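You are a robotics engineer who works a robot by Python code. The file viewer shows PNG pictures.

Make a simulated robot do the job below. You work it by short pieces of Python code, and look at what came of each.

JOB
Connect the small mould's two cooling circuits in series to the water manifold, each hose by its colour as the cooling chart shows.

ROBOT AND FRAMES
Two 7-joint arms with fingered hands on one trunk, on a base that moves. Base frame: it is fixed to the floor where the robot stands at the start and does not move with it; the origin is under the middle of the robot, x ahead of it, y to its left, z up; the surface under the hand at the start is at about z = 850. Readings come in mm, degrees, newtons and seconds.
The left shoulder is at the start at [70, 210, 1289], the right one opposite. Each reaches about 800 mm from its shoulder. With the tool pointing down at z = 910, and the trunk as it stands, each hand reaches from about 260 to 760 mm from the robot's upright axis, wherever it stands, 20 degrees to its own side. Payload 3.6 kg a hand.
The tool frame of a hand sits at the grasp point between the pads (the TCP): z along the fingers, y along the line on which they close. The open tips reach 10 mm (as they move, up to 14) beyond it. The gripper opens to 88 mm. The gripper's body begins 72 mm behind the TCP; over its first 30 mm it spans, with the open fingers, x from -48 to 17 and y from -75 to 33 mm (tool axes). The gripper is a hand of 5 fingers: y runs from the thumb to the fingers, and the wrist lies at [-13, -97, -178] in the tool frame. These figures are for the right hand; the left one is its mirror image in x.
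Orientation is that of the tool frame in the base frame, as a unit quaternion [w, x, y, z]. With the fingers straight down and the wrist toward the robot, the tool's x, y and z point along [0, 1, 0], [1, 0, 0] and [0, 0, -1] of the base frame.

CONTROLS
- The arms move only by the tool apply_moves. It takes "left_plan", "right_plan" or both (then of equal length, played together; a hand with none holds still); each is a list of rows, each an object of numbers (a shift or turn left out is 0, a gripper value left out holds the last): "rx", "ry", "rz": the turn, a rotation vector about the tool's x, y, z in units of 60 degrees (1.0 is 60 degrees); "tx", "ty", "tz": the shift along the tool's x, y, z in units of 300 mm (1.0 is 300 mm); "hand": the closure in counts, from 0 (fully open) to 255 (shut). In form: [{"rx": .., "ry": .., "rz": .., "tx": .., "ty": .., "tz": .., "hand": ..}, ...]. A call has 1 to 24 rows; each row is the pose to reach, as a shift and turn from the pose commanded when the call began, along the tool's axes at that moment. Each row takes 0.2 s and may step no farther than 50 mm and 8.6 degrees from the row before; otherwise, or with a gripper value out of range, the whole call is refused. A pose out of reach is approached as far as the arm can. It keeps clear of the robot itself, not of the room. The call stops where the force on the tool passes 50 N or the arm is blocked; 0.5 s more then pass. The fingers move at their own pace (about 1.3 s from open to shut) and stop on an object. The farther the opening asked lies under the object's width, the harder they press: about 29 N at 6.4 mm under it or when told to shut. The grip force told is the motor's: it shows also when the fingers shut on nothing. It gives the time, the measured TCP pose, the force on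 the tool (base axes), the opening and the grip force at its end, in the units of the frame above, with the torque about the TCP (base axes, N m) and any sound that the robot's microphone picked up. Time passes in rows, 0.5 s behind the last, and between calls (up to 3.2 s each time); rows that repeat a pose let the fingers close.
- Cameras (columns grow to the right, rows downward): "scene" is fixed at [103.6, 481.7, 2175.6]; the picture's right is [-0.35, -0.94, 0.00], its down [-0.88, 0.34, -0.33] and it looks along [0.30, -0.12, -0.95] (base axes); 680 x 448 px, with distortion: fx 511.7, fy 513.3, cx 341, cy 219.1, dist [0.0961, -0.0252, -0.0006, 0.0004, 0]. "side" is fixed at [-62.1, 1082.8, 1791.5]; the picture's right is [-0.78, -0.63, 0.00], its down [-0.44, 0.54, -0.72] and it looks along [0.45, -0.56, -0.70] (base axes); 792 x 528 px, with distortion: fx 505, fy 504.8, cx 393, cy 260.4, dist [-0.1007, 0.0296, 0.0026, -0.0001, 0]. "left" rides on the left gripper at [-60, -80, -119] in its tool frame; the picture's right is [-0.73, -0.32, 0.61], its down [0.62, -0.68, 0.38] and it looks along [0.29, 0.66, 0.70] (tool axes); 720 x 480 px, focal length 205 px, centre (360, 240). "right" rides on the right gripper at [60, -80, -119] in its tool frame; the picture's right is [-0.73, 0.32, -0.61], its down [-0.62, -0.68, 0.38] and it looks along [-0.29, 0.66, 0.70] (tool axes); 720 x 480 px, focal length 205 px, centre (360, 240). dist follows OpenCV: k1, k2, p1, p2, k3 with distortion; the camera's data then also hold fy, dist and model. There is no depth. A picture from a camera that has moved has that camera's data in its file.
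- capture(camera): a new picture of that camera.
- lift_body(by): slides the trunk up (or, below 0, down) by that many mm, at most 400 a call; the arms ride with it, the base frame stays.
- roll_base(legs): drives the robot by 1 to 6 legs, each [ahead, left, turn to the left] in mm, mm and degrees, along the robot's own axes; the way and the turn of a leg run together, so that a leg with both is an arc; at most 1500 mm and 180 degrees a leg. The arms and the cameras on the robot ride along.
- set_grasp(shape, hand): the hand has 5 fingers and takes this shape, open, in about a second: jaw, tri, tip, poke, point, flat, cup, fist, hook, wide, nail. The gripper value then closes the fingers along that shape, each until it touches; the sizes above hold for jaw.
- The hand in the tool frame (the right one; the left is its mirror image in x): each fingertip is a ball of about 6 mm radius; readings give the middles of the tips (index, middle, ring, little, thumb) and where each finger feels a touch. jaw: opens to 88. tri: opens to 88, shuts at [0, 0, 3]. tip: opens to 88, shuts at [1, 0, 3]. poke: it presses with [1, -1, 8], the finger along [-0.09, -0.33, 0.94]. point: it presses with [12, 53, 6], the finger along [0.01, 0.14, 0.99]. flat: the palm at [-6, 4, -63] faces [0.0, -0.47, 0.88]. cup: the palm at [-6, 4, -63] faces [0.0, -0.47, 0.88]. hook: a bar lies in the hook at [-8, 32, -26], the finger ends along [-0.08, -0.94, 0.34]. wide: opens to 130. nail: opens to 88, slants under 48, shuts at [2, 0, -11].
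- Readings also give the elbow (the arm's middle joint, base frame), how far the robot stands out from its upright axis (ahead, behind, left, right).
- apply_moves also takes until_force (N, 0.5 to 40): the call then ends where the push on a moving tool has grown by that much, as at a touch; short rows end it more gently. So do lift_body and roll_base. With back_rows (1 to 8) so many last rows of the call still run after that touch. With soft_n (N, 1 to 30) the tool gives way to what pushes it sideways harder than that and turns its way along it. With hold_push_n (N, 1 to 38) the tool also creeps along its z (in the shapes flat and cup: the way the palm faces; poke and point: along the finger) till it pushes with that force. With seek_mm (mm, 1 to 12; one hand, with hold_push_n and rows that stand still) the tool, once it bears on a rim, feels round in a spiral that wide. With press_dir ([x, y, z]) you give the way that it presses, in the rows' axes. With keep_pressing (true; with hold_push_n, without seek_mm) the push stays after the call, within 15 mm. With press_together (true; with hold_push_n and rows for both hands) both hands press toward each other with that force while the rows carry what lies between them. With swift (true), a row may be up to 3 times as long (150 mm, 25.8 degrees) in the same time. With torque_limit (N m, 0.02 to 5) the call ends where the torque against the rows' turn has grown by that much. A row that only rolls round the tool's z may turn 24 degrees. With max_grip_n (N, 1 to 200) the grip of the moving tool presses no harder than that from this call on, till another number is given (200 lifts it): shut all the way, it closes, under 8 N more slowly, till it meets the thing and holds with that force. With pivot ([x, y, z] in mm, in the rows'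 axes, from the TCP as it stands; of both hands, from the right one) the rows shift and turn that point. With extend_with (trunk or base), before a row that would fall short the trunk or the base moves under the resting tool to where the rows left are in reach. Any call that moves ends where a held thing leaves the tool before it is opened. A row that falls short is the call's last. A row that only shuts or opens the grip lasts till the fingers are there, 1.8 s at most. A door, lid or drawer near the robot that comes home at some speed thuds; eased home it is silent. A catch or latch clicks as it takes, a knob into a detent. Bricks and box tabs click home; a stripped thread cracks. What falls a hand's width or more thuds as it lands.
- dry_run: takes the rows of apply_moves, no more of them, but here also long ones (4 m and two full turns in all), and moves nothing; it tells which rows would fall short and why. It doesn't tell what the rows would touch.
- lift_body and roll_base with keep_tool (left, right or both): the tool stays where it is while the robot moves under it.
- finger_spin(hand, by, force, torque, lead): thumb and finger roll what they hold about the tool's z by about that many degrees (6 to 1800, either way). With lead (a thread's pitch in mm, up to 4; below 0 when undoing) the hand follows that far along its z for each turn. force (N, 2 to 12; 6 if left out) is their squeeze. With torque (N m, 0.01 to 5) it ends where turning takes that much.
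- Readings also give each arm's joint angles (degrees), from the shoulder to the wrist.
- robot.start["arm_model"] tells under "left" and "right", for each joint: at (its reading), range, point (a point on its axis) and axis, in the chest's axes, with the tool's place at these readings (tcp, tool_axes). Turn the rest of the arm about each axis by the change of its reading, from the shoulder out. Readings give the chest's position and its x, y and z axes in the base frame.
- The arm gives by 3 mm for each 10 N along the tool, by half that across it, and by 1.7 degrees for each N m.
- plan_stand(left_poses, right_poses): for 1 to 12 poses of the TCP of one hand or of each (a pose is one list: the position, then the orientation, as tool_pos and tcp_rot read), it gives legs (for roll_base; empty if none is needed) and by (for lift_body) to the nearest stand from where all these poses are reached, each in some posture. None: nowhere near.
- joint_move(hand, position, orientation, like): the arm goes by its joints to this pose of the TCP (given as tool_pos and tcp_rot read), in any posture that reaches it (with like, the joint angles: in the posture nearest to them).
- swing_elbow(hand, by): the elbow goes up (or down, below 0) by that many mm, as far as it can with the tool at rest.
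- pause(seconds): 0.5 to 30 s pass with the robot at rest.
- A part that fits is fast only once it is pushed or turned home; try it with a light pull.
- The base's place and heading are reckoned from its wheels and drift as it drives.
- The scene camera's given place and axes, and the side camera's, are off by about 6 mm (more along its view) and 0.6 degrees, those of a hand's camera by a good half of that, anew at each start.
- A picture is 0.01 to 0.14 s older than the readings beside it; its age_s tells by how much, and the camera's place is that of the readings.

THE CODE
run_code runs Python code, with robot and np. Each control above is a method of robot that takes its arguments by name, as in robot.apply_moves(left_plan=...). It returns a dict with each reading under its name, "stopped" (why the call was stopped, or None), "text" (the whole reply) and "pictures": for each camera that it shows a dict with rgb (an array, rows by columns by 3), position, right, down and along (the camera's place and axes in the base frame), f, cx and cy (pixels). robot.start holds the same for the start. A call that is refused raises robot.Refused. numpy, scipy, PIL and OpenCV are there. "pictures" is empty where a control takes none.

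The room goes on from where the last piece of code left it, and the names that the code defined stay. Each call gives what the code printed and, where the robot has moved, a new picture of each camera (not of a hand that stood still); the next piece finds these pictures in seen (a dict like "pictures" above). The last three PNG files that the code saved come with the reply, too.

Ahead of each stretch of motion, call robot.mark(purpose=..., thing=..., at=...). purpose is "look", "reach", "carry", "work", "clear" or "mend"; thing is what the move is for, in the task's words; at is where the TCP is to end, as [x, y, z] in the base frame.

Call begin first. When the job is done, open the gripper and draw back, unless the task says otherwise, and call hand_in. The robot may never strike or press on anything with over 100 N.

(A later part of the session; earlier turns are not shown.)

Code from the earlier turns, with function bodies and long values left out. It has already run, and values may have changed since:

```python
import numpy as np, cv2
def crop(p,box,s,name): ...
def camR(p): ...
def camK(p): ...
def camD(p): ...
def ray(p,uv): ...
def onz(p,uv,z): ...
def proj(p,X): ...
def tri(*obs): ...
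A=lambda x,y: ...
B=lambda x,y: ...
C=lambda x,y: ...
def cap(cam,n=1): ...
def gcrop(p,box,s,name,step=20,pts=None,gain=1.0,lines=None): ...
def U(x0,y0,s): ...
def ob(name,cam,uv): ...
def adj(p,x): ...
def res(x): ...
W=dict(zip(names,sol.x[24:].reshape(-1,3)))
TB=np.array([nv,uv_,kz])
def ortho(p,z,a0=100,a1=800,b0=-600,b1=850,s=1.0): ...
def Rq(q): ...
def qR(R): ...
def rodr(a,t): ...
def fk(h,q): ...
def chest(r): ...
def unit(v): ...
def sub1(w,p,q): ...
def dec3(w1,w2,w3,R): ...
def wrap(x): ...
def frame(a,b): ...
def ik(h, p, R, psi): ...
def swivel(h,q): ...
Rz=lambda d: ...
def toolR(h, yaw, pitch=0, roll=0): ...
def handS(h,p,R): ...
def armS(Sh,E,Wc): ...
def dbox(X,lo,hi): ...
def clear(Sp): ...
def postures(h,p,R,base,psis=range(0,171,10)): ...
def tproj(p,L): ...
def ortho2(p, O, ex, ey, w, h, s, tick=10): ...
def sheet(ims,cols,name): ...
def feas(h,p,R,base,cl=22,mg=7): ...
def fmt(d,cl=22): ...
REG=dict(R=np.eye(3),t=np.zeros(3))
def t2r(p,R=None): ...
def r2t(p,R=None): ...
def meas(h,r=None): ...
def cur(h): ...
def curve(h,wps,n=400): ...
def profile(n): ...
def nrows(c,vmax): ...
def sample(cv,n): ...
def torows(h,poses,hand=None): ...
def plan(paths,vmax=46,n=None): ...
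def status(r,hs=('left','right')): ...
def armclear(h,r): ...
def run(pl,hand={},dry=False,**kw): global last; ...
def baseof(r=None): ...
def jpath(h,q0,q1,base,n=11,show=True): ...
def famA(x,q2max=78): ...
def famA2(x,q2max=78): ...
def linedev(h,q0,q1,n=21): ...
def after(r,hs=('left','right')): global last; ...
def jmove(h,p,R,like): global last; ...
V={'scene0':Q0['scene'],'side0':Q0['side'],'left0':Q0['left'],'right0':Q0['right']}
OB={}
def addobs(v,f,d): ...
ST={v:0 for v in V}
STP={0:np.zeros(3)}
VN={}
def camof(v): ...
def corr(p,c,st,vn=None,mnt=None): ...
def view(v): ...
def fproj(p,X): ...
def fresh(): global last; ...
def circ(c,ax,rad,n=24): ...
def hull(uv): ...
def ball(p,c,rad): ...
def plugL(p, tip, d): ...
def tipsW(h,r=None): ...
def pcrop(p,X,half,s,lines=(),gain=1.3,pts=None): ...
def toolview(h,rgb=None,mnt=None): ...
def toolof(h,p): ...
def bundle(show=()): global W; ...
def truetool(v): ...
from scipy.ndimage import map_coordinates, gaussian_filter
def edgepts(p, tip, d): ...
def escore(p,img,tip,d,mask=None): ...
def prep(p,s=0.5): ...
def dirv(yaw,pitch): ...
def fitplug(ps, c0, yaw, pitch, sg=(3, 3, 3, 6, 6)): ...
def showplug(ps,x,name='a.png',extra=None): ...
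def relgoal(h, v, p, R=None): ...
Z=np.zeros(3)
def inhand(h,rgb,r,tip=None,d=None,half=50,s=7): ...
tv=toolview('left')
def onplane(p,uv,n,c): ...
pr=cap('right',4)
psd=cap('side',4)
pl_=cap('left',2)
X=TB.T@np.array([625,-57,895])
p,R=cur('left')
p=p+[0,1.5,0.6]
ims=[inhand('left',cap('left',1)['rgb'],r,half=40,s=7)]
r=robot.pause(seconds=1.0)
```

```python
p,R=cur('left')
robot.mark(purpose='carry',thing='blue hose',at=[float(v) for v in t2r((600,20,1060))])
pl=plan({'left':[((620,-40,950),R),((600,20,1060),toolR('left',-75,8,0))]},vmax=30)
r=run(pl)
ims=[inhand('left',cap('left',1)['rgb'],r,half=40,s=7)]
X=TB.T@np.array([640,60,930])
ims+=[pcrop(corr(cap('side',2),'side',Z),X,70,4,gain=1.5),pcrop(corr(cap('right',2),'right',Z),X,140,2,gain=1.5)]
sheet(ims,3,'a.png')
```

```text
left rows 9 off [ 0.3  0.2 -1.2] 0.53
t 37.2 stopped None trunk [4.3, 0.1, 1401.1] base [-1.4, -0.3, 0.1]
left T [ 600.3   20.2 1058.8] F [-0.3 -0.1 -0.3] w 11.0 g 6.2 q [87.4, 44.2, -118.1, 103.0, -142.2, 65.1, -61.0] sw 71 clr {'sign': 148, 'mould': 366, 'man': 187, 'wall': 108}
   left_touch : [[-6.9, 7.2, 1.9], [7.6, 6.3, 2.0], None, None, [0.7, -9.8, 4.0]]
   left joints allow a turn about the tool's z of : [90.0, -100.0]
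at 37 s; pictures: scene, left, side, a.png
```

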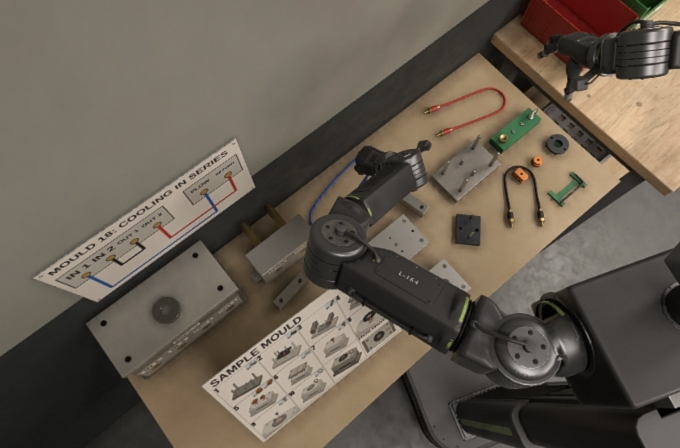

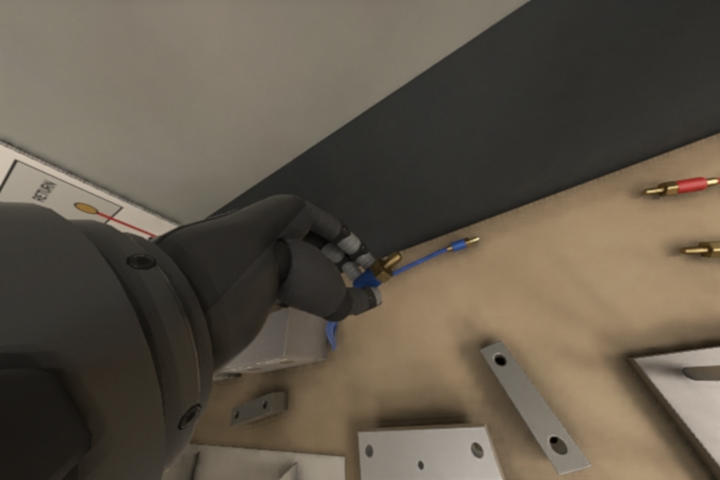

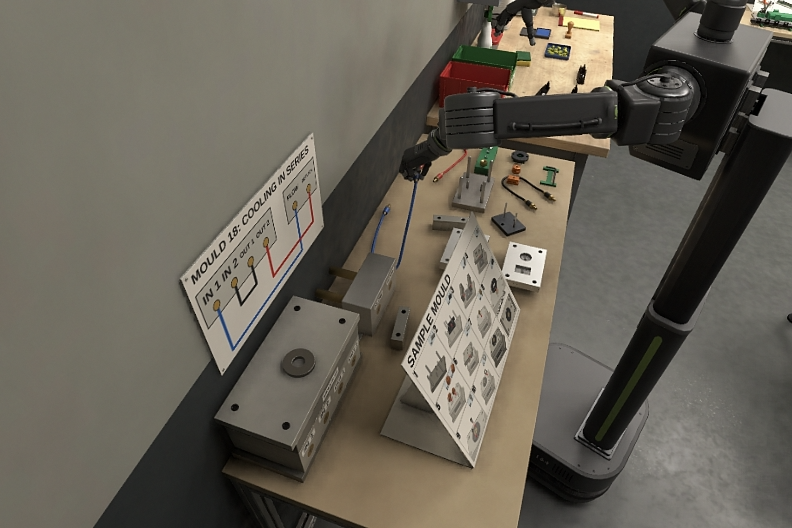

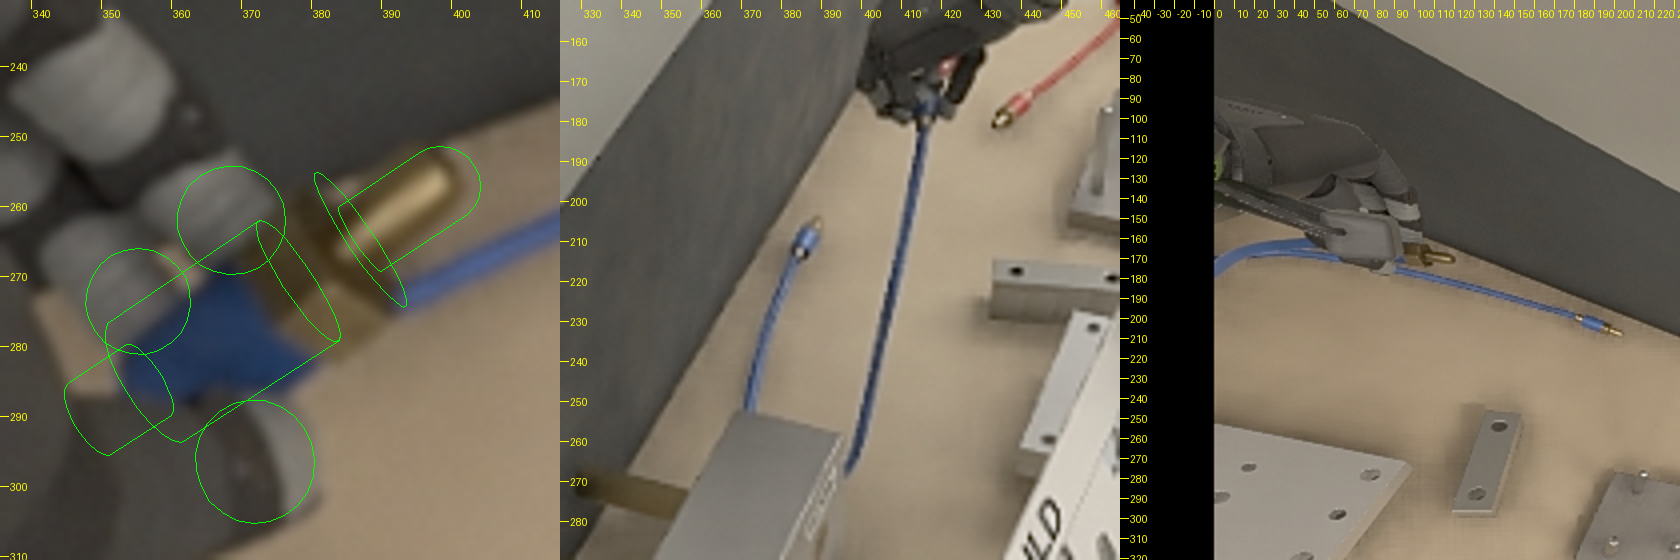

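```python
ims=[inhand('left',cap('left',1)['rgb'],r,half=40,s=7)]
r=robot.pause(seconds=1.0);last=r;print(r['time'],r['left_width'],r['left_grip_force'],r['left_fingertips'],r.get('left_touch'),r['left_mean force'],r['left_wrist_torque'])
pl_=cap('left',3);pr=cap('right',3);psd=cap('side',3);psc=cap('scene',3)
ims.append(inhand('left',pl_['rgb'],r,half=40,s=7))
pt,Rt=toolof('left',pl_)
ims.append(pcrop(corr(pr,'right',Z),pt,40,7,gain=1.6))
sheet(ims,3,'a.png')
X=TB.T@np.array([640,100,930])
sheet([pcrop(corr(psc,'scene',Z),X,60,6,gain=1.5),pcrop(corr(psd,'side',Z),X,60,6,gain=1.5)],2,'b.png')
gcrop(pl_,(200,180,520,440),4,'c.png',gain=1.5)
```

```text
38.2 10.9 5.8 [[-7.7, 11.0, 3.0], [7.5, 11.1, 4.1], [20.4, -3.9, -55.1], [31.3, -5.2, -58.9], [1.0, -14.5, 3.0]] [[-7.6, 7.2, 2.1], [7.8, 7.3, 3.2], None, None, [0.3, -10.3, 4.1]] [0.04, 0.28, -0.24] [0.0, 0.0, 0.01]
at 38 s; pictures: scene, side, a.png, b.png, c.png
```

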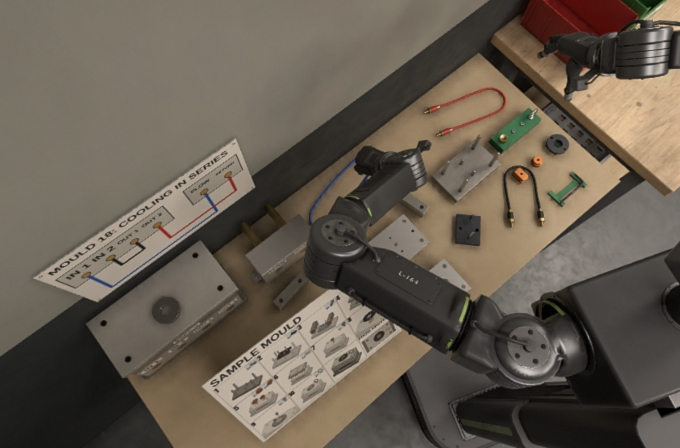

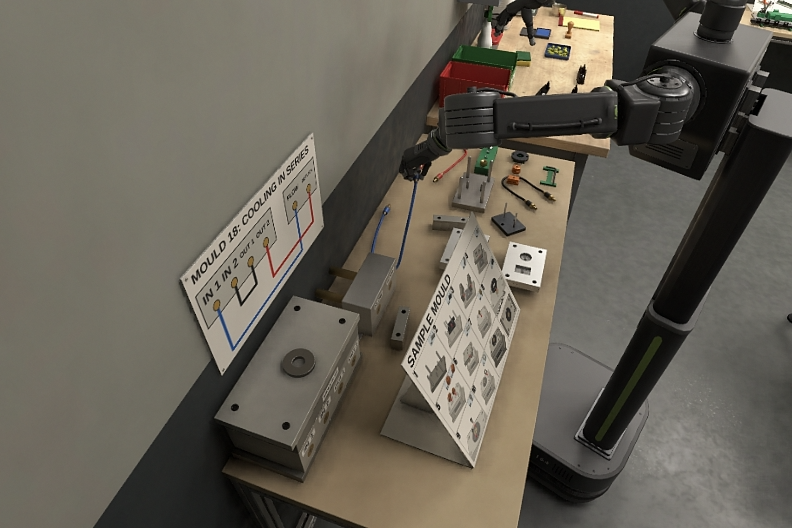

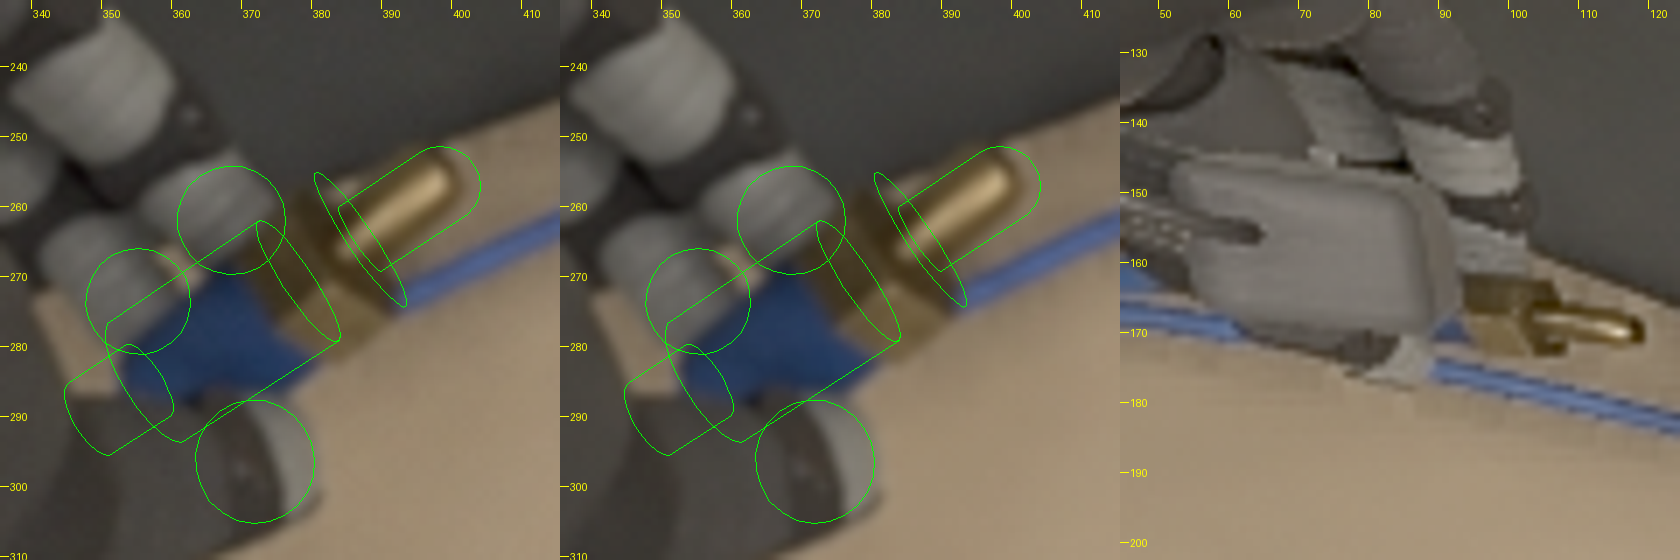

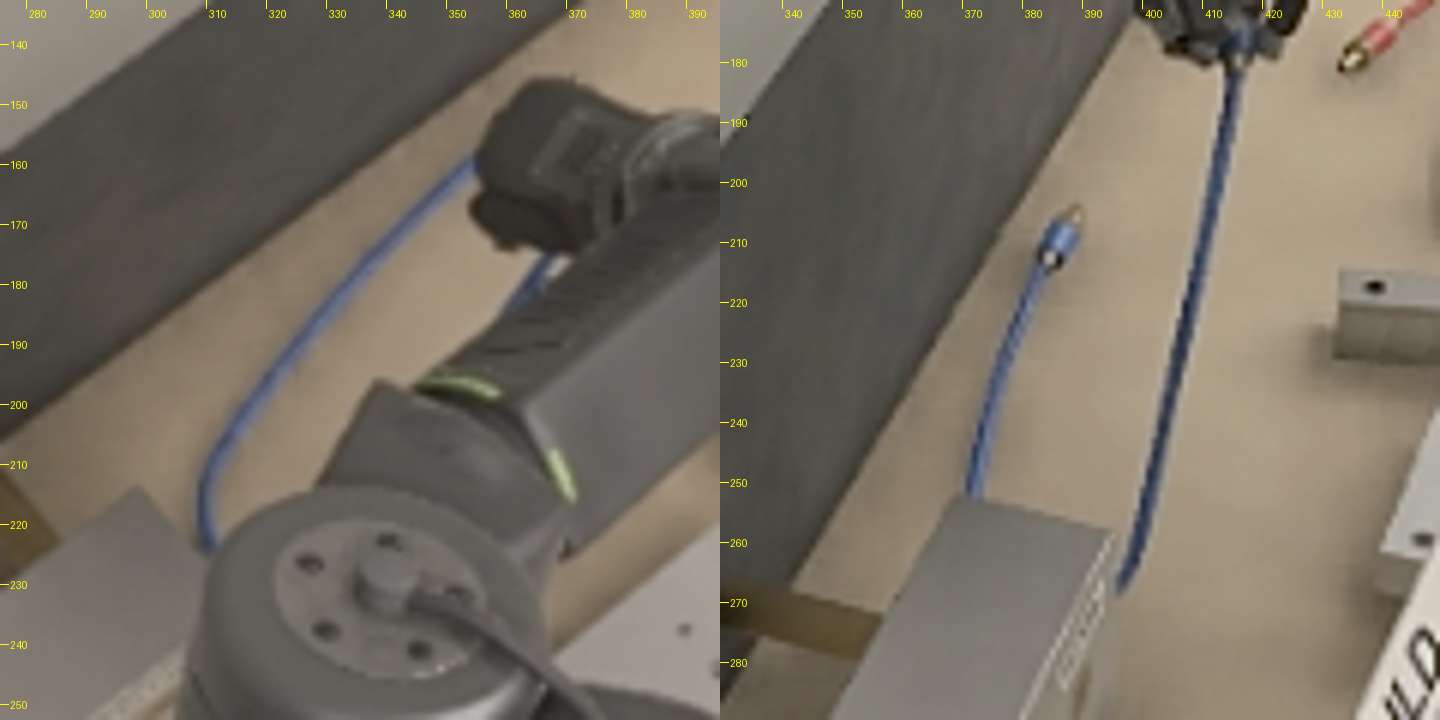

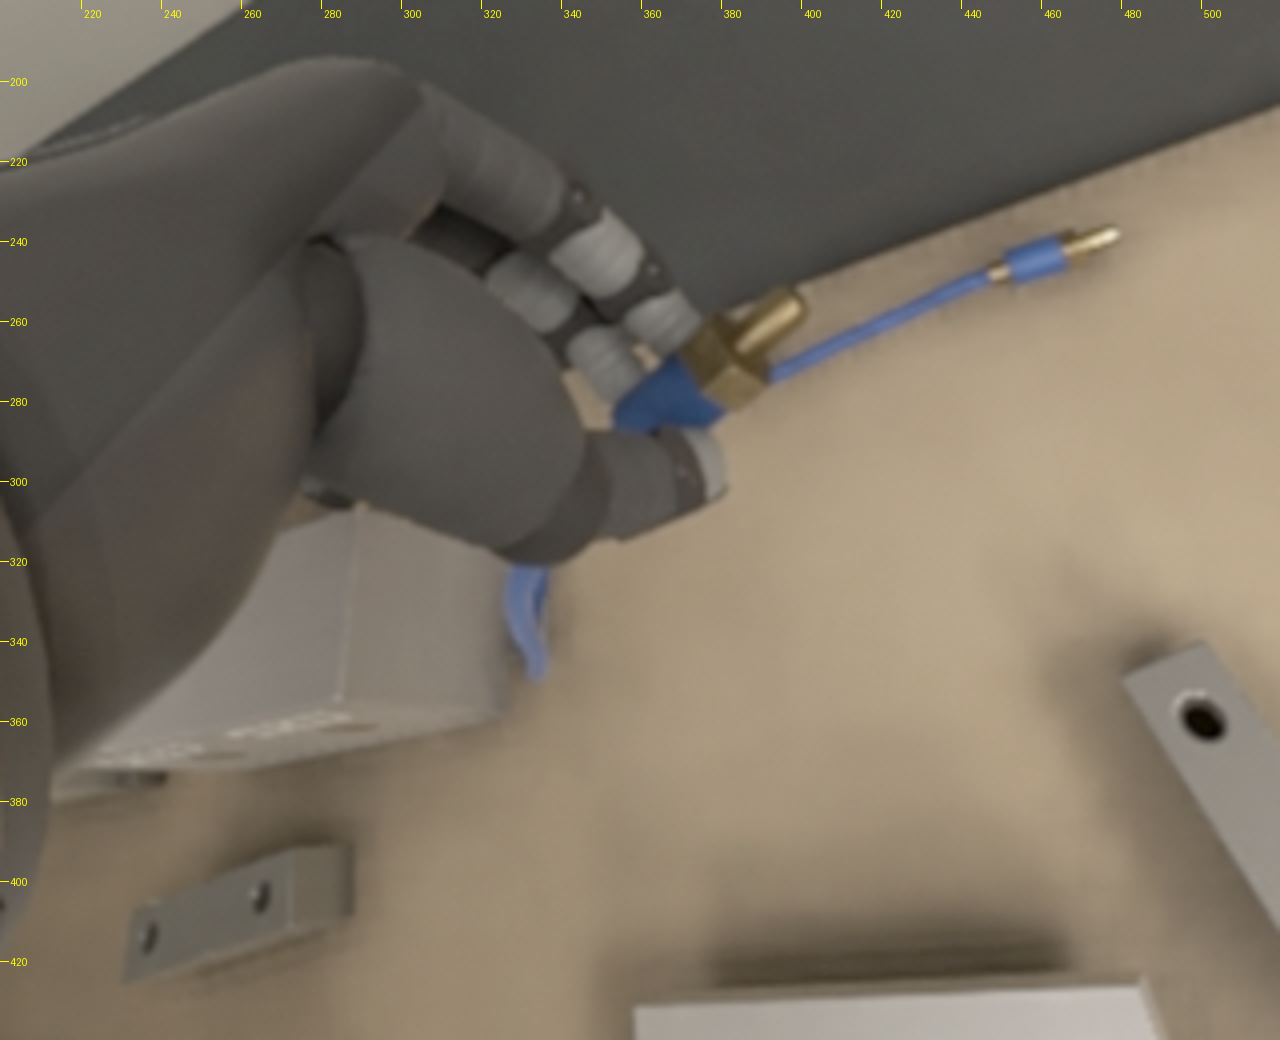

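```python
tv=toolview('left',pl_['rgb'])
# right camera in the left tool's frame
def intool(p,h,pic):
    pt,Rt=toolof(h,pic);q=dict(p);q['position']=Rt.T@(p['position']-pt);q['right'],q['down'],q['along']=camR(p)@Rt;return q
rv=intool(corr(pr,'right',Z),'left',pl_)
def pl5(x,sg=-1):
    # x: s of the thumb from the tip, y, z of the axis at x=0, yaw (to +y), pitch (nose towards +z)
    d=np.array([sg*np.cos(np.radians(x[3]))*np.cos(np.radians(x[4])),np.sin(np.radians(x[3]))*np.cos(np.radians(x[4])),np.sin(np.radians(x[4]))]);return np.array([0,x[1],x[2]])+x[0]*d,d
ims=[]
for x in ([32,-1.5,3,0,-5],[32,-1.5,3,0,-12]):
    tip,d=pl5(x);ims+=[pcrop(tv,np.array([-12,0,3.]),32,10,plugL(tv,tip,d),gain=1.7),pcrop(rv,np.array([-16,0,3.]),22,14,plugL(rv,tip,d),gain=1.7)]
sheet(ims,2,'a.png')
```

```text
at 38 s; pictures: a.png
```

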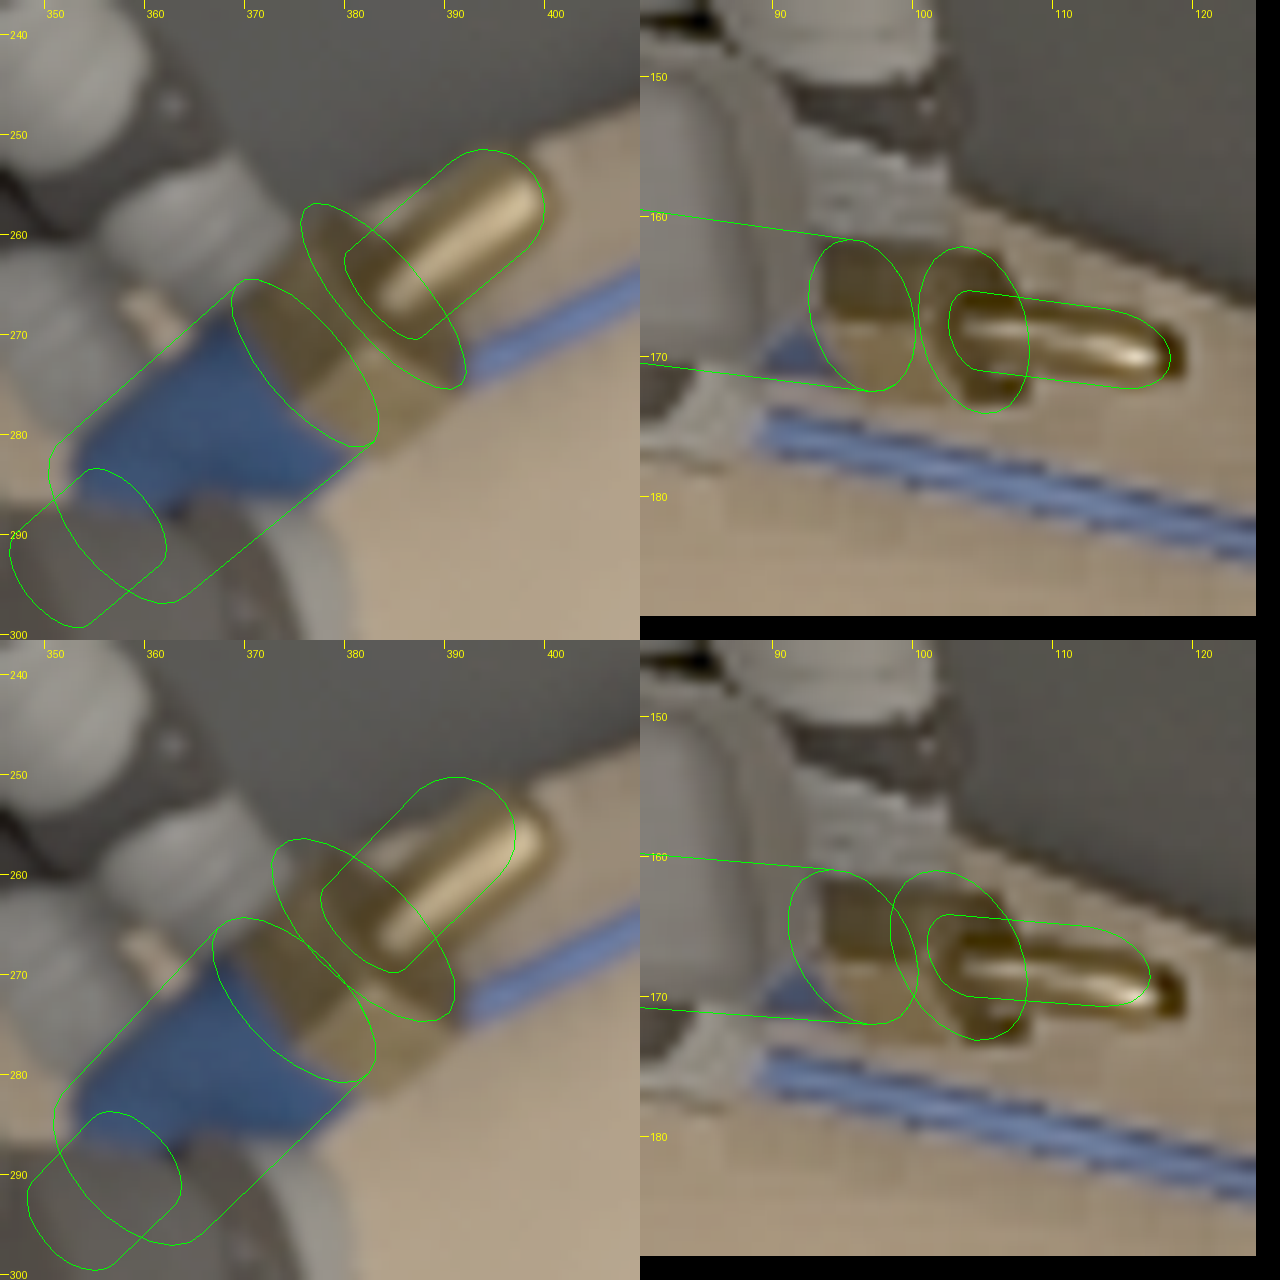

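```python
def feasF(h,p,R,base,psis=range(40,121,10),mg=8):
    return {x[0]:x for x in postures(h,np.array(p,float),R,base,psis) if x[2]>mg and famA2(x,80) and x[1][5]>0 and x[1][4]<0}
def fm(d): return ' '.join('%d:%d'%(k,x[3]) for k,x in d.items()) or '-'
for a in (110,160):
 for hd in (-19.6,-32):
  for b in (250,320,390):
    base=(a,b,hd,1401)
    print(base,'pick2',fm(feasF('left',(680,0,860),toolR('left',-85,8,0),base,range(50,91,10))),'| F20',fm(feasF('left',(540,337,905),toolR('left',0,2,20),base)),'| F32',fm(feasF('left',(540,337,905),toolR('left',0,2,32),base)))
```

```text
(110, 250, -19.6, 1401) pick2 - | F20 60:54 70:51 | F32 60:50 70:47 80:42 90:32
(110, 320, -19.6, 1401) pick2 - | F20 60:55 70:53 | F32 60:53 70:51 80:48 90:42
(110, 390, -19.6, 1401) pick2 - | F20 60:54 70:53 | F32 60:53 70:52 80:50 90:47
(110, 250, -32, 1401) pick2 60:50 70:46 80:41 90:35 | F20 60:56 70:53 | F32 50:55 60:52 70:48
(110, 320, -32, 1401) pick2 - | F20 60:59 70:57 | F32 60:56 70:53 80:50 90:46
(110, 390, -32, 1401) pick2 - | F20 60:59 70:58 | F32 60:58 70:56 80:54 90:51
(160, 250, -19.6, 1401) pick2 - | F20 60:60 70:57 | F32 60:56 70:53 80:49 90:43
(160, 320, -19.6, 1401) pick2 - | F20 60:61 70:60 | F32 60:59 70:57 80:54 90:51
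(160, 390, -19.6, 1401) pick2 - | F20 60:60 70:59 | F32 60:60 70:58 80:56 90:54
(160, 250, -32, 1401) pick2 60:100 70:96 80:86 90:74 | F20 60:63 70:59 | F32 60:57 70:53
(160, 320, -32, 1401) pick2 - | F20 60:43 70:54 | F32 60:51 70:60 80:56 90:53
(160, 390, -32, 1401) pick2 - | F20 60:47 70:50 | F32 60:42 70:50 80:60 90:57
at 38 s; pictures: none, as the robot has not moved
```

```python
def leg(goal):
    a,b,hd,_=baseof();d=Rz(-hd)@np.array([goal[0]-a,goal[1]-b,0]);t=wrap(goal[2]-hd)
    v=Rz(-t/2)@d/np.sinc(np.radians(t)/2/np.pi);return [float(v[0]),float(v[1]),float(t)]
L=leg((160,260,-32));print(L)
robot.mark(purpose='carry',thing='blue hose',at=[float(v) for v in t2r((560,337,905))])
r=after(robot.roll_base(legs=[L],keep_tool='both'));print(baseof())
```

```text
[29.797118779485448, 305.6990376676499, -12.401598978183642]
t 45.6 stopped None trunk [68.6, 303.6, 1403.4] base [62.5, 310.0, -12.6]
left T [ 604.2   23.2 1058.3] F [ 0.5  0.  -0.3] w 11.9 g 5.9 q [93.1, 6.3, -125.5, 97.5, -121.2, 81.4, -27.9] sw 62 clr {'sign': 157, 'mould': 370, 'man': 185, 'wall': 67}
right T [ 440.2 -264.5 1332.7] F [-0.3  0.2 -0.2] w 87.6 g 0.1 q [123.3, 71.5, -109.1, 110.8, 87.1, -65.0, 28.6] sw 89 clr {'sign': 414, 'mould': 709, 'man': 619, 'wall': 267}
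   left_touch : [[-7.2, 7.0, 2.3], [7.8, 6.5, 1.6], None, None, [-1.4, -9.2, 3.2]]
(np.float64(162.69894895231496), np.float64(263.59100353332127), np.float64(-32.1073227791593), np.float64(1403.4))
at 46 s; pictures: scene, right, left, side
```

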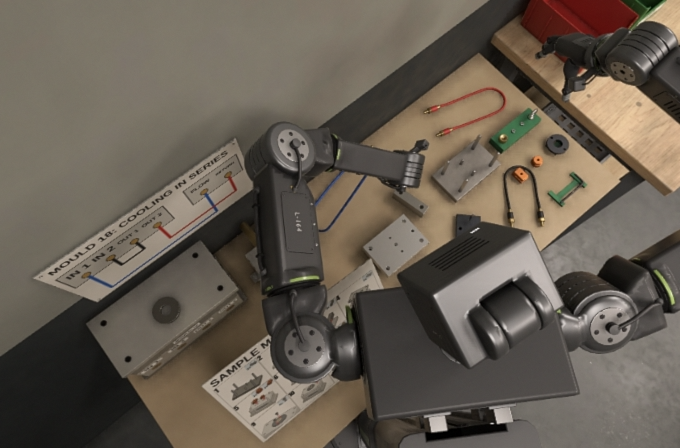

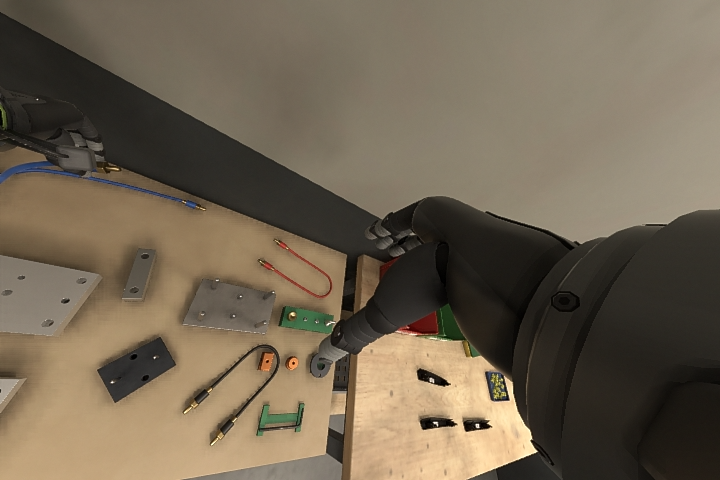

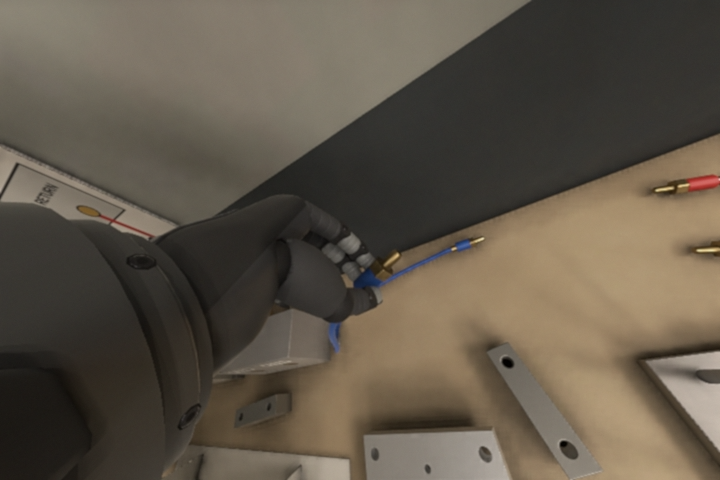

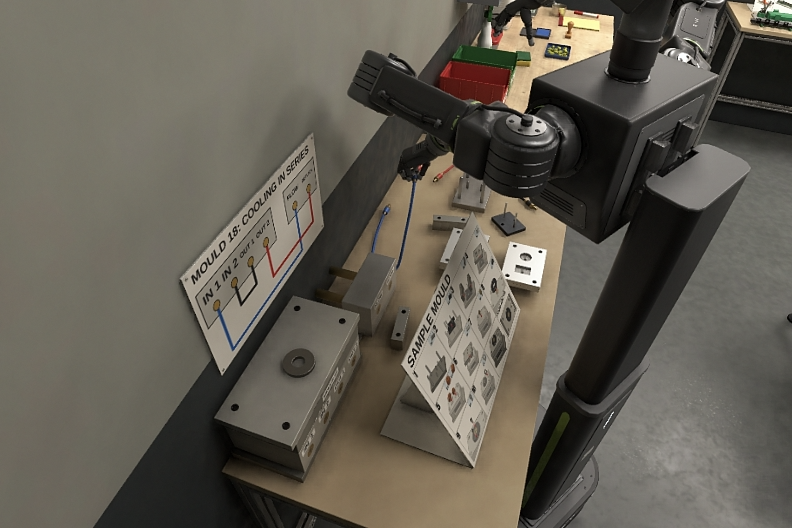

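```python
HOLES=['ha','hb','hc','hd','he','hf','hg','hh','b21','b22','bar1','bar2','c1','c2','c3','c4','k1','k2','hole_bl','hole_fl','hole_br','hole_fr']
ang=np.linspace(0,2*np.pi,32,endpoint=False);RING=np.c_[np.cos(ang),np.sin(ang),0*ang]
def gray(p): return gaussian_filter(p['rgb'].astype(float).mean(2),0.6)
def ringscore(p,g,c,rad,e1=None,e2=None,offs=np.zeros((1,2))):
    ring=RING if e1 is None else RING[:,:1]*e1+RING[:,1:2]*e2
    a=fproj(p,c+ring*rad);t=np.roll(a,-1,0)-np.roll(a,1,0);n_=np.c_[t[:,1],-t[:,0]];n_/=np.linalg.norm(n_,axis=1,keepdims=True)
    n_*=np.sign(((a-a.mean(0))*n_).sum(1))[:,None]
    qo=a+0.9*n_+offs[:,None];qi=a-0.9*n_+offs[:,None]
    f=lambda q:map_coordinates(g,[q[...,1],q[...,0]],order=1,mode='nearest')
    dd=f(qo)-f(qi);return (np.sign(dd)*np.sqrt(np.abs(dd))).mean(1)
def findring(p,g,c,rad,win,e1=None,e2=None):
    best=np.zeros(2)
    for w_,st in((win,0.5),(0.6,0.1)):
        o=np.stack(np.meshgrid(np.arange(-w_,w_+1e-6,st),np.arange(-w_,w_+1e-6,st)),-1).reshape(-1,2)+best
        s_=ringscore(p,g,c,rad,e1,e2,o);best=o[s_.argmax()]
    return best,s_.max()
RAD={}
for k in HOLES:
    out=[]
    for v in OB[k]:
        p=view(v);dist=np.linalg.norm(W[k]-p['position'])/p['f']
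        if dist>2.0: continue
        g=gray(p);sc_=[(findring(p,g,W[k],rad,1)[1],rad) for rad in np.arange(2,8.6,0.25)];out.append((round(dist,1),max(sc_)[1]))
    RAD[k]=min(out)[1] if out else 5.5;print(k,out)
```

```text
ha [(np.float64(1.5), np.float64(5.0))]
hb [(np.float64(1.5), np.float64(3.75))]
hc [(np.float64(1.5), np.float64(5.25))]
hd [(np.float64(1.6), np.float64(2.5))]
he [(np.float64(1.6), np.float64(4.0))]
hf [(np.float64(1.6), np.float64(2.75))]
hg []
hh [(np.float64(1.8), np.float64(4.75))]
b21 [(np.float64(1.6), np.float64(5.0)), (np.float64(0.8), np.float64(5.5))]
b22 [(np.float64(1.5), np.float64(5.0))]
bar1 []
bar2 []
c1 []
c2 []
c3 []
c4 []
k1 [(np.float64(1.6), np.float64(4.5))]
k2 []
hole_bl [(np.float64(1.9), np.float64(6.75))]
hole_fl [(np.float64(1.8), np.float64(6.75))]
hole_br []
hole_fr []
at 46 s; pictures: none, as the robot has not moved
```

```python
RAD.update(dict(ha=5.1,hc=5.1,hg=5.1,hh=5.1,hb=3.9,he=3.9,hd=2.6,hf=2.6,b21=5.1,b22=5.1,bar1=5.1,bar2=5.1,c1=5.1,c2=5.1,c3=5.1,c4=5.1,k1=4.5,k2=4.5,hole_bl=6.75,hole_fl=6.75,hole_br=6.75,hole_fr=6.75))
STAND=0
def setreg():
    st=STP[STAND];REG['R']=Rz(st[2]);REG['t']=np.array([st[0],st[1],0])
def newstand():
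    global STAND
    STP[STAND+1]=STP[STAND].copy();STAND+=1
def snap(v,n=3):
    V[v]=cap(camof(v),n);ST[v]=STAND;VN.pop(v,None)
    for k in OB: OB[k].pop(v,None)
    return view(v)
def detect(v,win=6,thr=2.2,skip=(),show='a.png',box=None,s=2):
    p=view(v);g=gray(p);found={};L=[]
    for k in HOLES:
        if k in skip or (W[k]-p['position'])@p['along']<40: continue
        uv=fproj(p,W[k][None])[0]
        if not(8<uv[0]<712 and 8<uv[1]<472): continue
        if ringscore.__name__ and hidden(camof(v),uv): continue
        o,s_=findring(p,g,W[k],RAD[k],win)
        if s_>thr and np.abs(o).max()<win: found[k]=uv+o;L.append(fproj(p,W[k]+RING*RAD[k])+o);print(k,o,round(s_,1),end='; ')
    print()
    for k,uv in found.items(): OB[k][v]=tuple(uv)
    if show: gcrop(p,box or (0,0,720,480),s,show,step=40,lines=L,gain=1.4,pts=[fproj(p,W[k][None])[0] for k in W if (W[k]-p['position'])@p['along']>40])
    return found
HP=np.array([(0,200),(130,222),(300,192),(368,225),(385,265),(392,320),(345,335),(275,310),(255,345),(212,375),(205,430),(165,480),(0,480)],np.float32)
def hidden(h,uv): return cv2.pointPolygonTest(HP,(float(uv[0] if h=='left' else 720-uv[0]),float(uv[1])),False)>=0
newstand();snap('left4');snap('right4')
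detect('left4',show='a.png');detect('right4',show='b.png')
```

```text
ha [-0.6 -0.5] 7.1; hd [-0.4 -0.1] 6.6; hh [-0.5  0.1] 5.8; b21 [-0.4 -0.2] 7.2; b22 [-0.1 -0.4] 6.6; bar1 [-0.3  0.5] 4.3; bar2 [-0.1  0.5] 4.5; 
ha [1.5 0.5] 5.3; hb [1.6 0.3] 7.8; hc [2.2 0.3] 5.6; hd [1.8 0.6] 6.4; b21 [0.9 0.5] 5.9; b22 [1.4 0.5] 5.0; k1 [ 2.  -0.2] 5.6; k2 [ 1.7 -0.3] 5.6;
at 46 s; pictures: a.png, b.png
```

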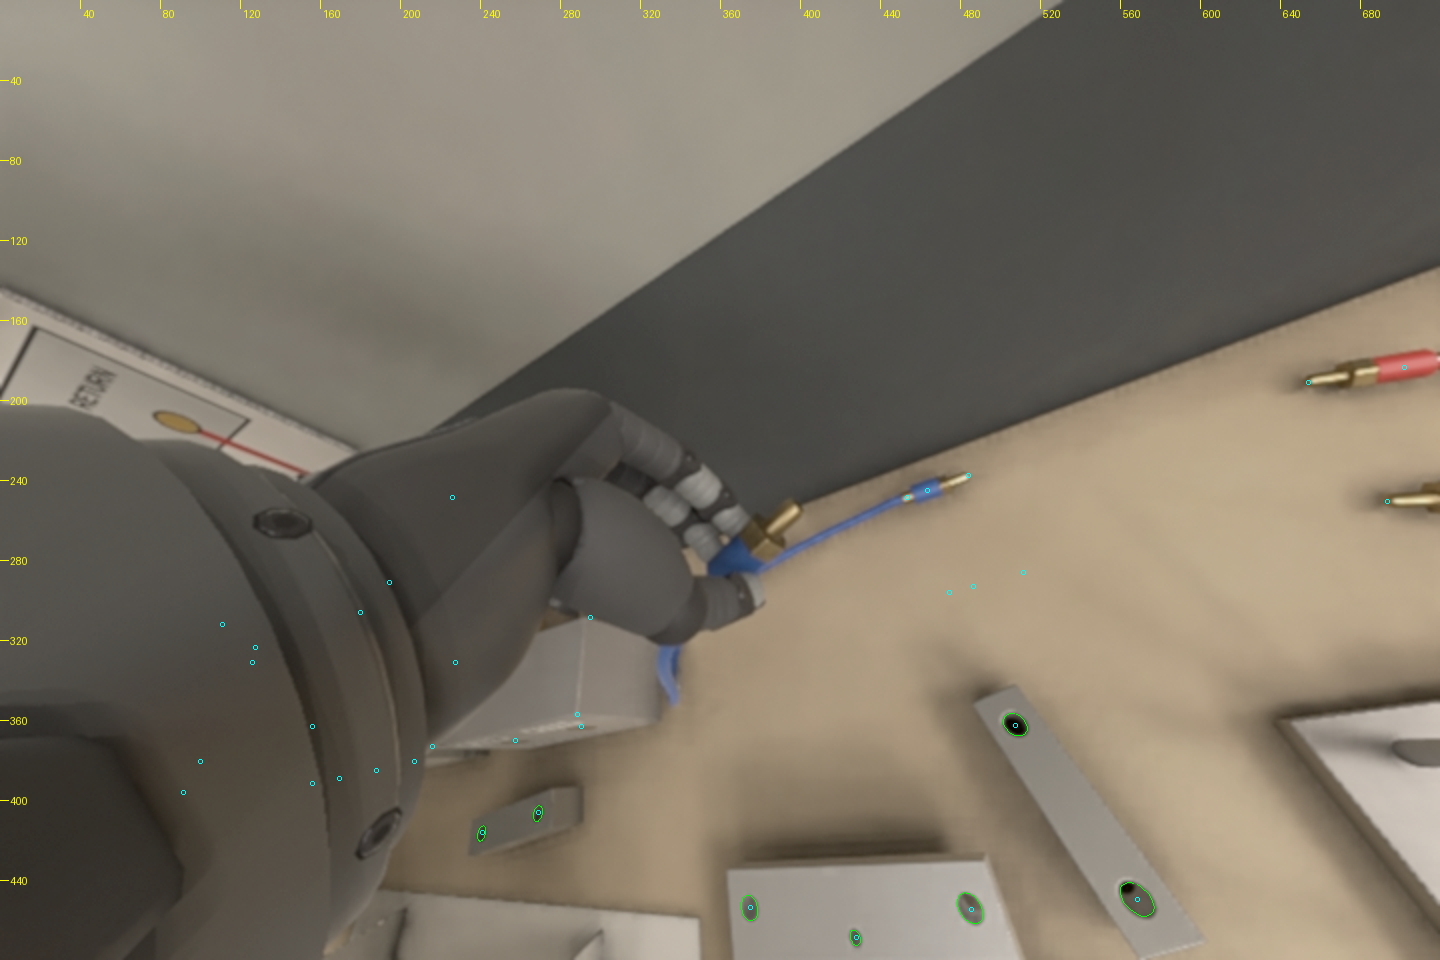

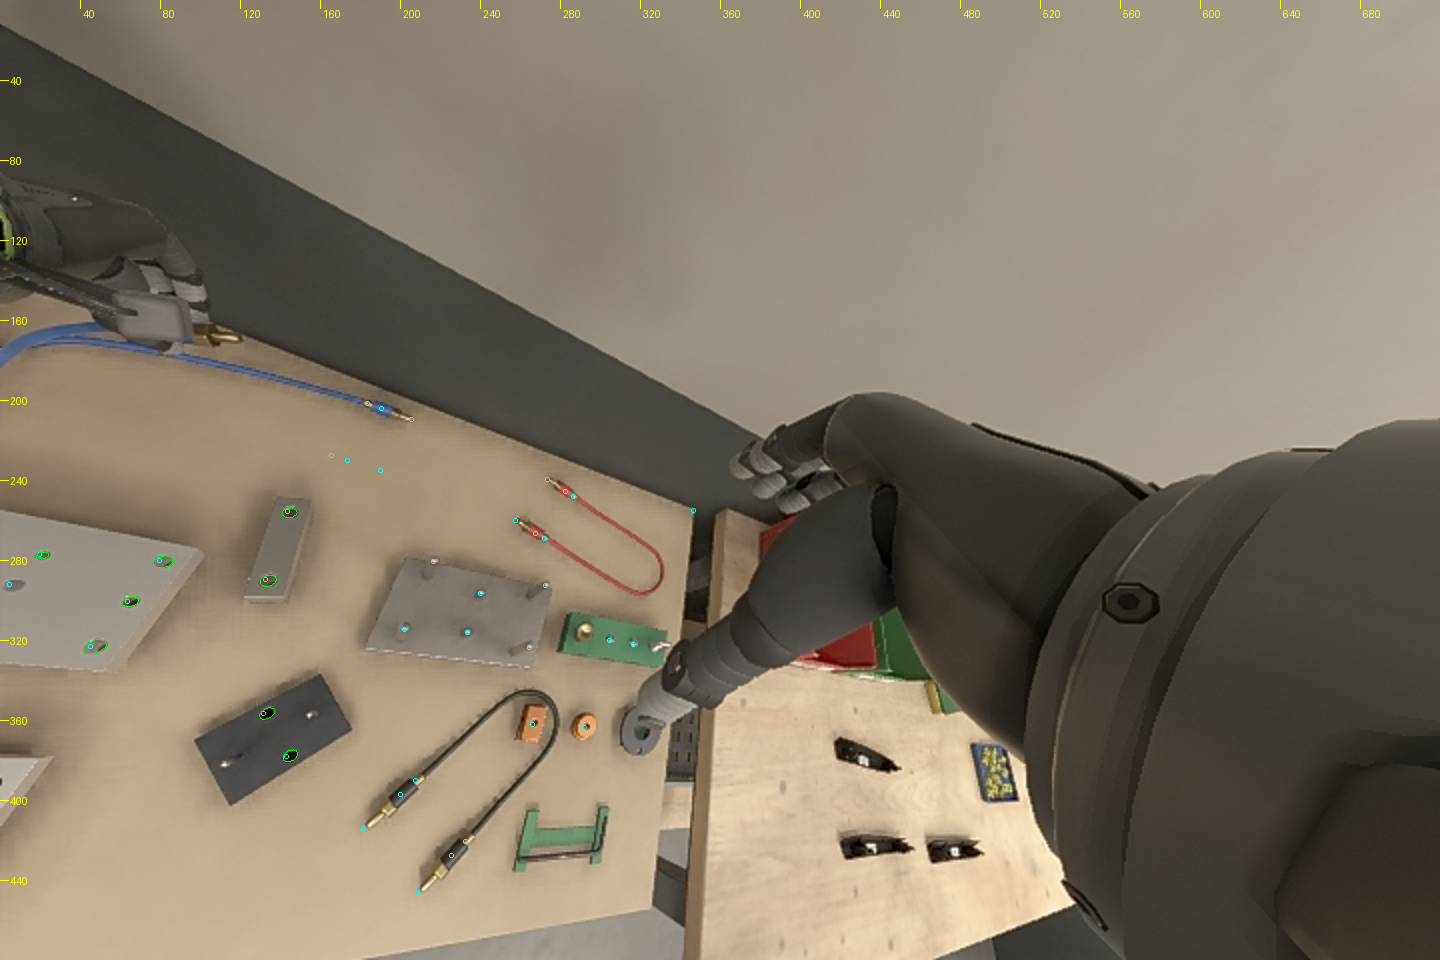

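```python
bundle(('m1','m2','man_f'));setreg()
def predict(h,poses,psi=None,show=True):
    q=np.array(last[h+'_joint angles']);b=baseof();ps0=swivel(h,q);mn=999
    for i,(p,R) in enumerate(poses):
        c=postures(h,p,R,b,[psi] if psi else np.arange(round(ps0)-8,round(ps0)+9,4))
        if not c: print(i,p,'no ik');continue
        x=min(c,key=lambda x:np.abs(x[1]-q).max()+(50 if x[2]<5 else 0));q=x[1];ps0=x[0]
        hc=clear(handS(h,p,R));mn=min(mn,x[3],hc['sign'])
        if show: print(i,p,x[0],q,round(x[2]),'arm',round(x[3]),{k:round(v) for k,v in hc.items()})
    return mn
pl=plan({'left':[((585,110,1060),toolR('left',-55,6,8)),((560,210,1045),toolR('left',-25,4,18)),((540,320,1000),toolR('left',-3,2,24)),((538,337,950),toolR('left',0,2,24))]},vmax=30)
predict('left',pl['left']);run(pl,dry=True)
```

```text
cost 49.1 {'scene': ([7.1, -0.6, -0.9], [0.1, -0.05, 0.51]), 'side': ([-2.2, 3.1, 0.9], [-0.14, -0.22, -0.11]), 'left': ([0.6, 1.2, 0.5], [-0.26, 0.18, 0.16]), 'right': ([-0.8, -0.3, -1.7], [-0.04, 0.22, -0.12])} {0: [0.0, 0.0, 0.0], 1: [-0.83, 1.73, -0.19]}
m1 [585.7 337.6 900.7] 4 scene0 0.7
m2 [585.9 258.  899.9] 4 left0 0.3
man_fl [586.7 382.  947.3] 3 scene0 0.5
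man_fr [585.5 212.6 948.3] 4 scene0 0.4
0 [ 602.3   31.6 1058.7] 54 [  97.7    3.6 -131.7   98.2 -115.8   75.6  -23.8] 5 arm 77 {'sign': 154, 'mould': 361, 'man': 179, 'wall': 106}
1 [ 598.7   48.3 1059.3] 54 [  98.5    5.4 -131.9  101.1 -114.    75.9  -20.5] 5 arm 72 {'sign': 145, 'mould': 344, 'man': 167, 'wall': 109}
2 [ 594.4   68.5 1059.8] 54 [  99.5    7.6 -132.3  104.3 -111.8   76.   -16.5] 5 arm 67 {'sign': 136, 'mould': 323, 'man': 153, 'wall': 112}
3 [ 590.1   87.9 1060. ] 54 [ 100.3    9.8 -132.8  107.3 -109.7   75.7  -12.8] 5 arm 61 {'sign': 127, 'mould': 303, 'man': 143, 'wall': 116}
4 [ 585.9  106.3 1060. ] 54 [ 101.    12.1 -133.3  110.  -107.6   75.1   -9.3] 6 arm 56 {'sign': 120, 'mould': 285, 'man': 134, 'wall': 119}
5 [ 581.8  123.3 1059.7] 54 [ 101.7   14.3 -134.   112.7 -106.4   74.4   -5.2] 7 arm 52 {'sign': 112, 'mould': 268, 'man': 126, 'wall': 124}
6 [ 577.8  138.7 1058.5] 54 [ 102.1   16.4 -134.8  115.1 -105.5   73.4   -1. ] 8 arm 48 {'sign': 105, 'mould': 253, 'man': 119, 'wall': 128}
7 [ 574.   153.2 1056.6] 54 [ 102.4   18.5 -135.7  117.2 -104.8   72.2    3. ] 9 arm 45 {'sign': 100, 'mould': 239, 'man': 114, 'wall': 133}
8 [ 570.1  167.7 1053.9] 54 [ 102.6   20.6 -136.6  119.2 -104.3   70.9    7. ] 10 arm 41 {'sign': 96, 'mould': 225, 'man': 106, 'wall': 137}
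9 [ 566.2  183.  1050.7] 54 [ 102.7   23.1 -137.8  121.2 -104.3   69.4   10.8] 9 arm 38 {'sign': 93, 'mould': 211, 'man': 98, 'wall': 138}
10 [ 562.2  200.  1047.1] 54 [ 102.8   25.9 -139.1  123.4 -104.8   67.8   14.6] 8 arm 35 {'sign': 89, 'mould': 197, 'man': 92, 'wall': 134}
11 [ 557.9  220.  1042.8] 54 [ 102.8   29.3 -140.9  126.1 -106.4   66.4   18.8] 6 arm 32 {'sign': 83, 'mould': 180, 'man': 89, 'wall': 132}
12 [ 552.8  246.2 1036.1] 58 [  99.6   36.6 -140.   129.3 -111.1   68.6   22. ] 7 arm 28 {'sign': 75, 'mould': 158, 'man': 84, 'wall': 131}
13 [ 547.8  273.  1027.4] 62 [  95.4   44.7 -138.5  131.9 -116.2   71.    23.6] 9 arm 31 {'sign': 67, 'mould': 137, 'man': 78, 'wall': 131}
14 [ 543.3  298.8 1016.1] 62 [  93.3   50.5 -140.1  133.4 -120.6   69.9   25.8] 7 arm 37 {'sign': 60, 'mould': 109, 'man': 70, 'wall': 130}
15 [ 540.2  318.1 1002.2] 62 [  90.    55.5 -140.2  133.2 -124.1   68.4   27.4] 7 arm 46 {'sign': 56, 'mould': 87, 'man': 61, 'wall': 129}
16 [538.6 330.7 977.9] 62 [  83.4   57.6 -137.9  130.4 -128.1   67.4   27.9] 9 arm 53 {'sign': 51, 'mould': 70, 'man': 46, 'wall': 129}
17 [538.1 335.5 959.4] 58 [  82.7   55.1 -141.1  127.6 -129.8   63.7   30.7] 6 arm 49 {'sign': 49, 'mould': 65, 'man': 39, 'wall': 129}
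18 [538. 337. 950.] 58 [  80.3   55.  -139.9  126.  -130.7   63.2   30.9] 7 arm 50 {'sign': 46, 'mould': 64, 'man': 36, 'wall': 129}
every row is in reach
left fingertips at the last pose, as now bent (base frame): [[396.0, 509.0, 944.0], [382.0, 504.0, 943.0], [364.0, 508.0, 1002.0], [354.0, 505.0, 1006.0], [397.0, 486.0, 955.0]]
at 46 s; pictures: scene, side
```

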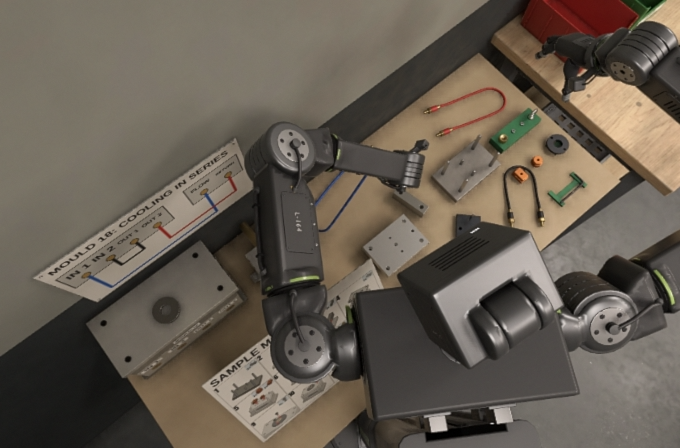

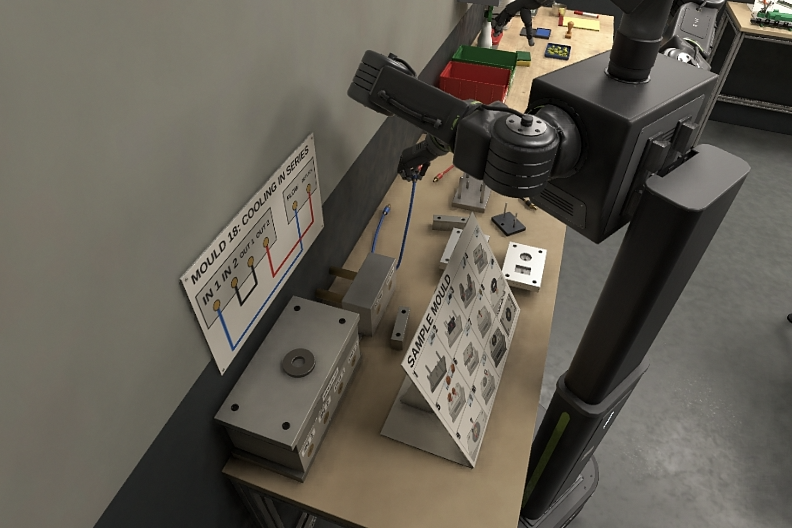

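```python
pl=plan({'left':[((585,110,1055),toolR('left',-55,6,8)),((555,210,1035),toolR('left',-25,4,18))]},vmax=30)
r=run(pl)
def report(h,X,half=70,gain=1.5):
    ims=[inhand(h,cap(h,2)['rgb'],last,half=40,s=7)];X=TB.T@np.array(X,float)
    ims+=[pcrop(corr(cap('side',2),'side',Z),X,half,280/half,gain=gain),pcrop(corr(cap('scene',2),'scene',Z),X,half,280/half,gain=gain)]
    sheet(ims,3,'a.png')
report('left',(600,150,930))
```

```text
left rows 13 off [-0.8  1.5  1.7] 0.18
t 49.2 stopped None trunk [69.2, 305.0, 1401.6] base [62.5, 310.0, -12.6]
left T [ 554.2  211.5 1036.7] F [ 1.1 -0.4 -0.1] w 11.2 g 5.9 q [99.3, 28.7, -137.2, 125.1, -107.6, 70.1, 18.1] sw 58 clr {'sign': 79, 'mould': 186, 'man': 84, 'wall': 27}
   left_touch : [[-7.3, 7.5, 1.4], [8.2, 7.6, 2.8], None, None, [-1.0, -8.9, 3.8]]
   left joints allow a turn about the tool's z of : [60.0, -290.0]
at 49 s; pictures: scene, left, side, a.png
```

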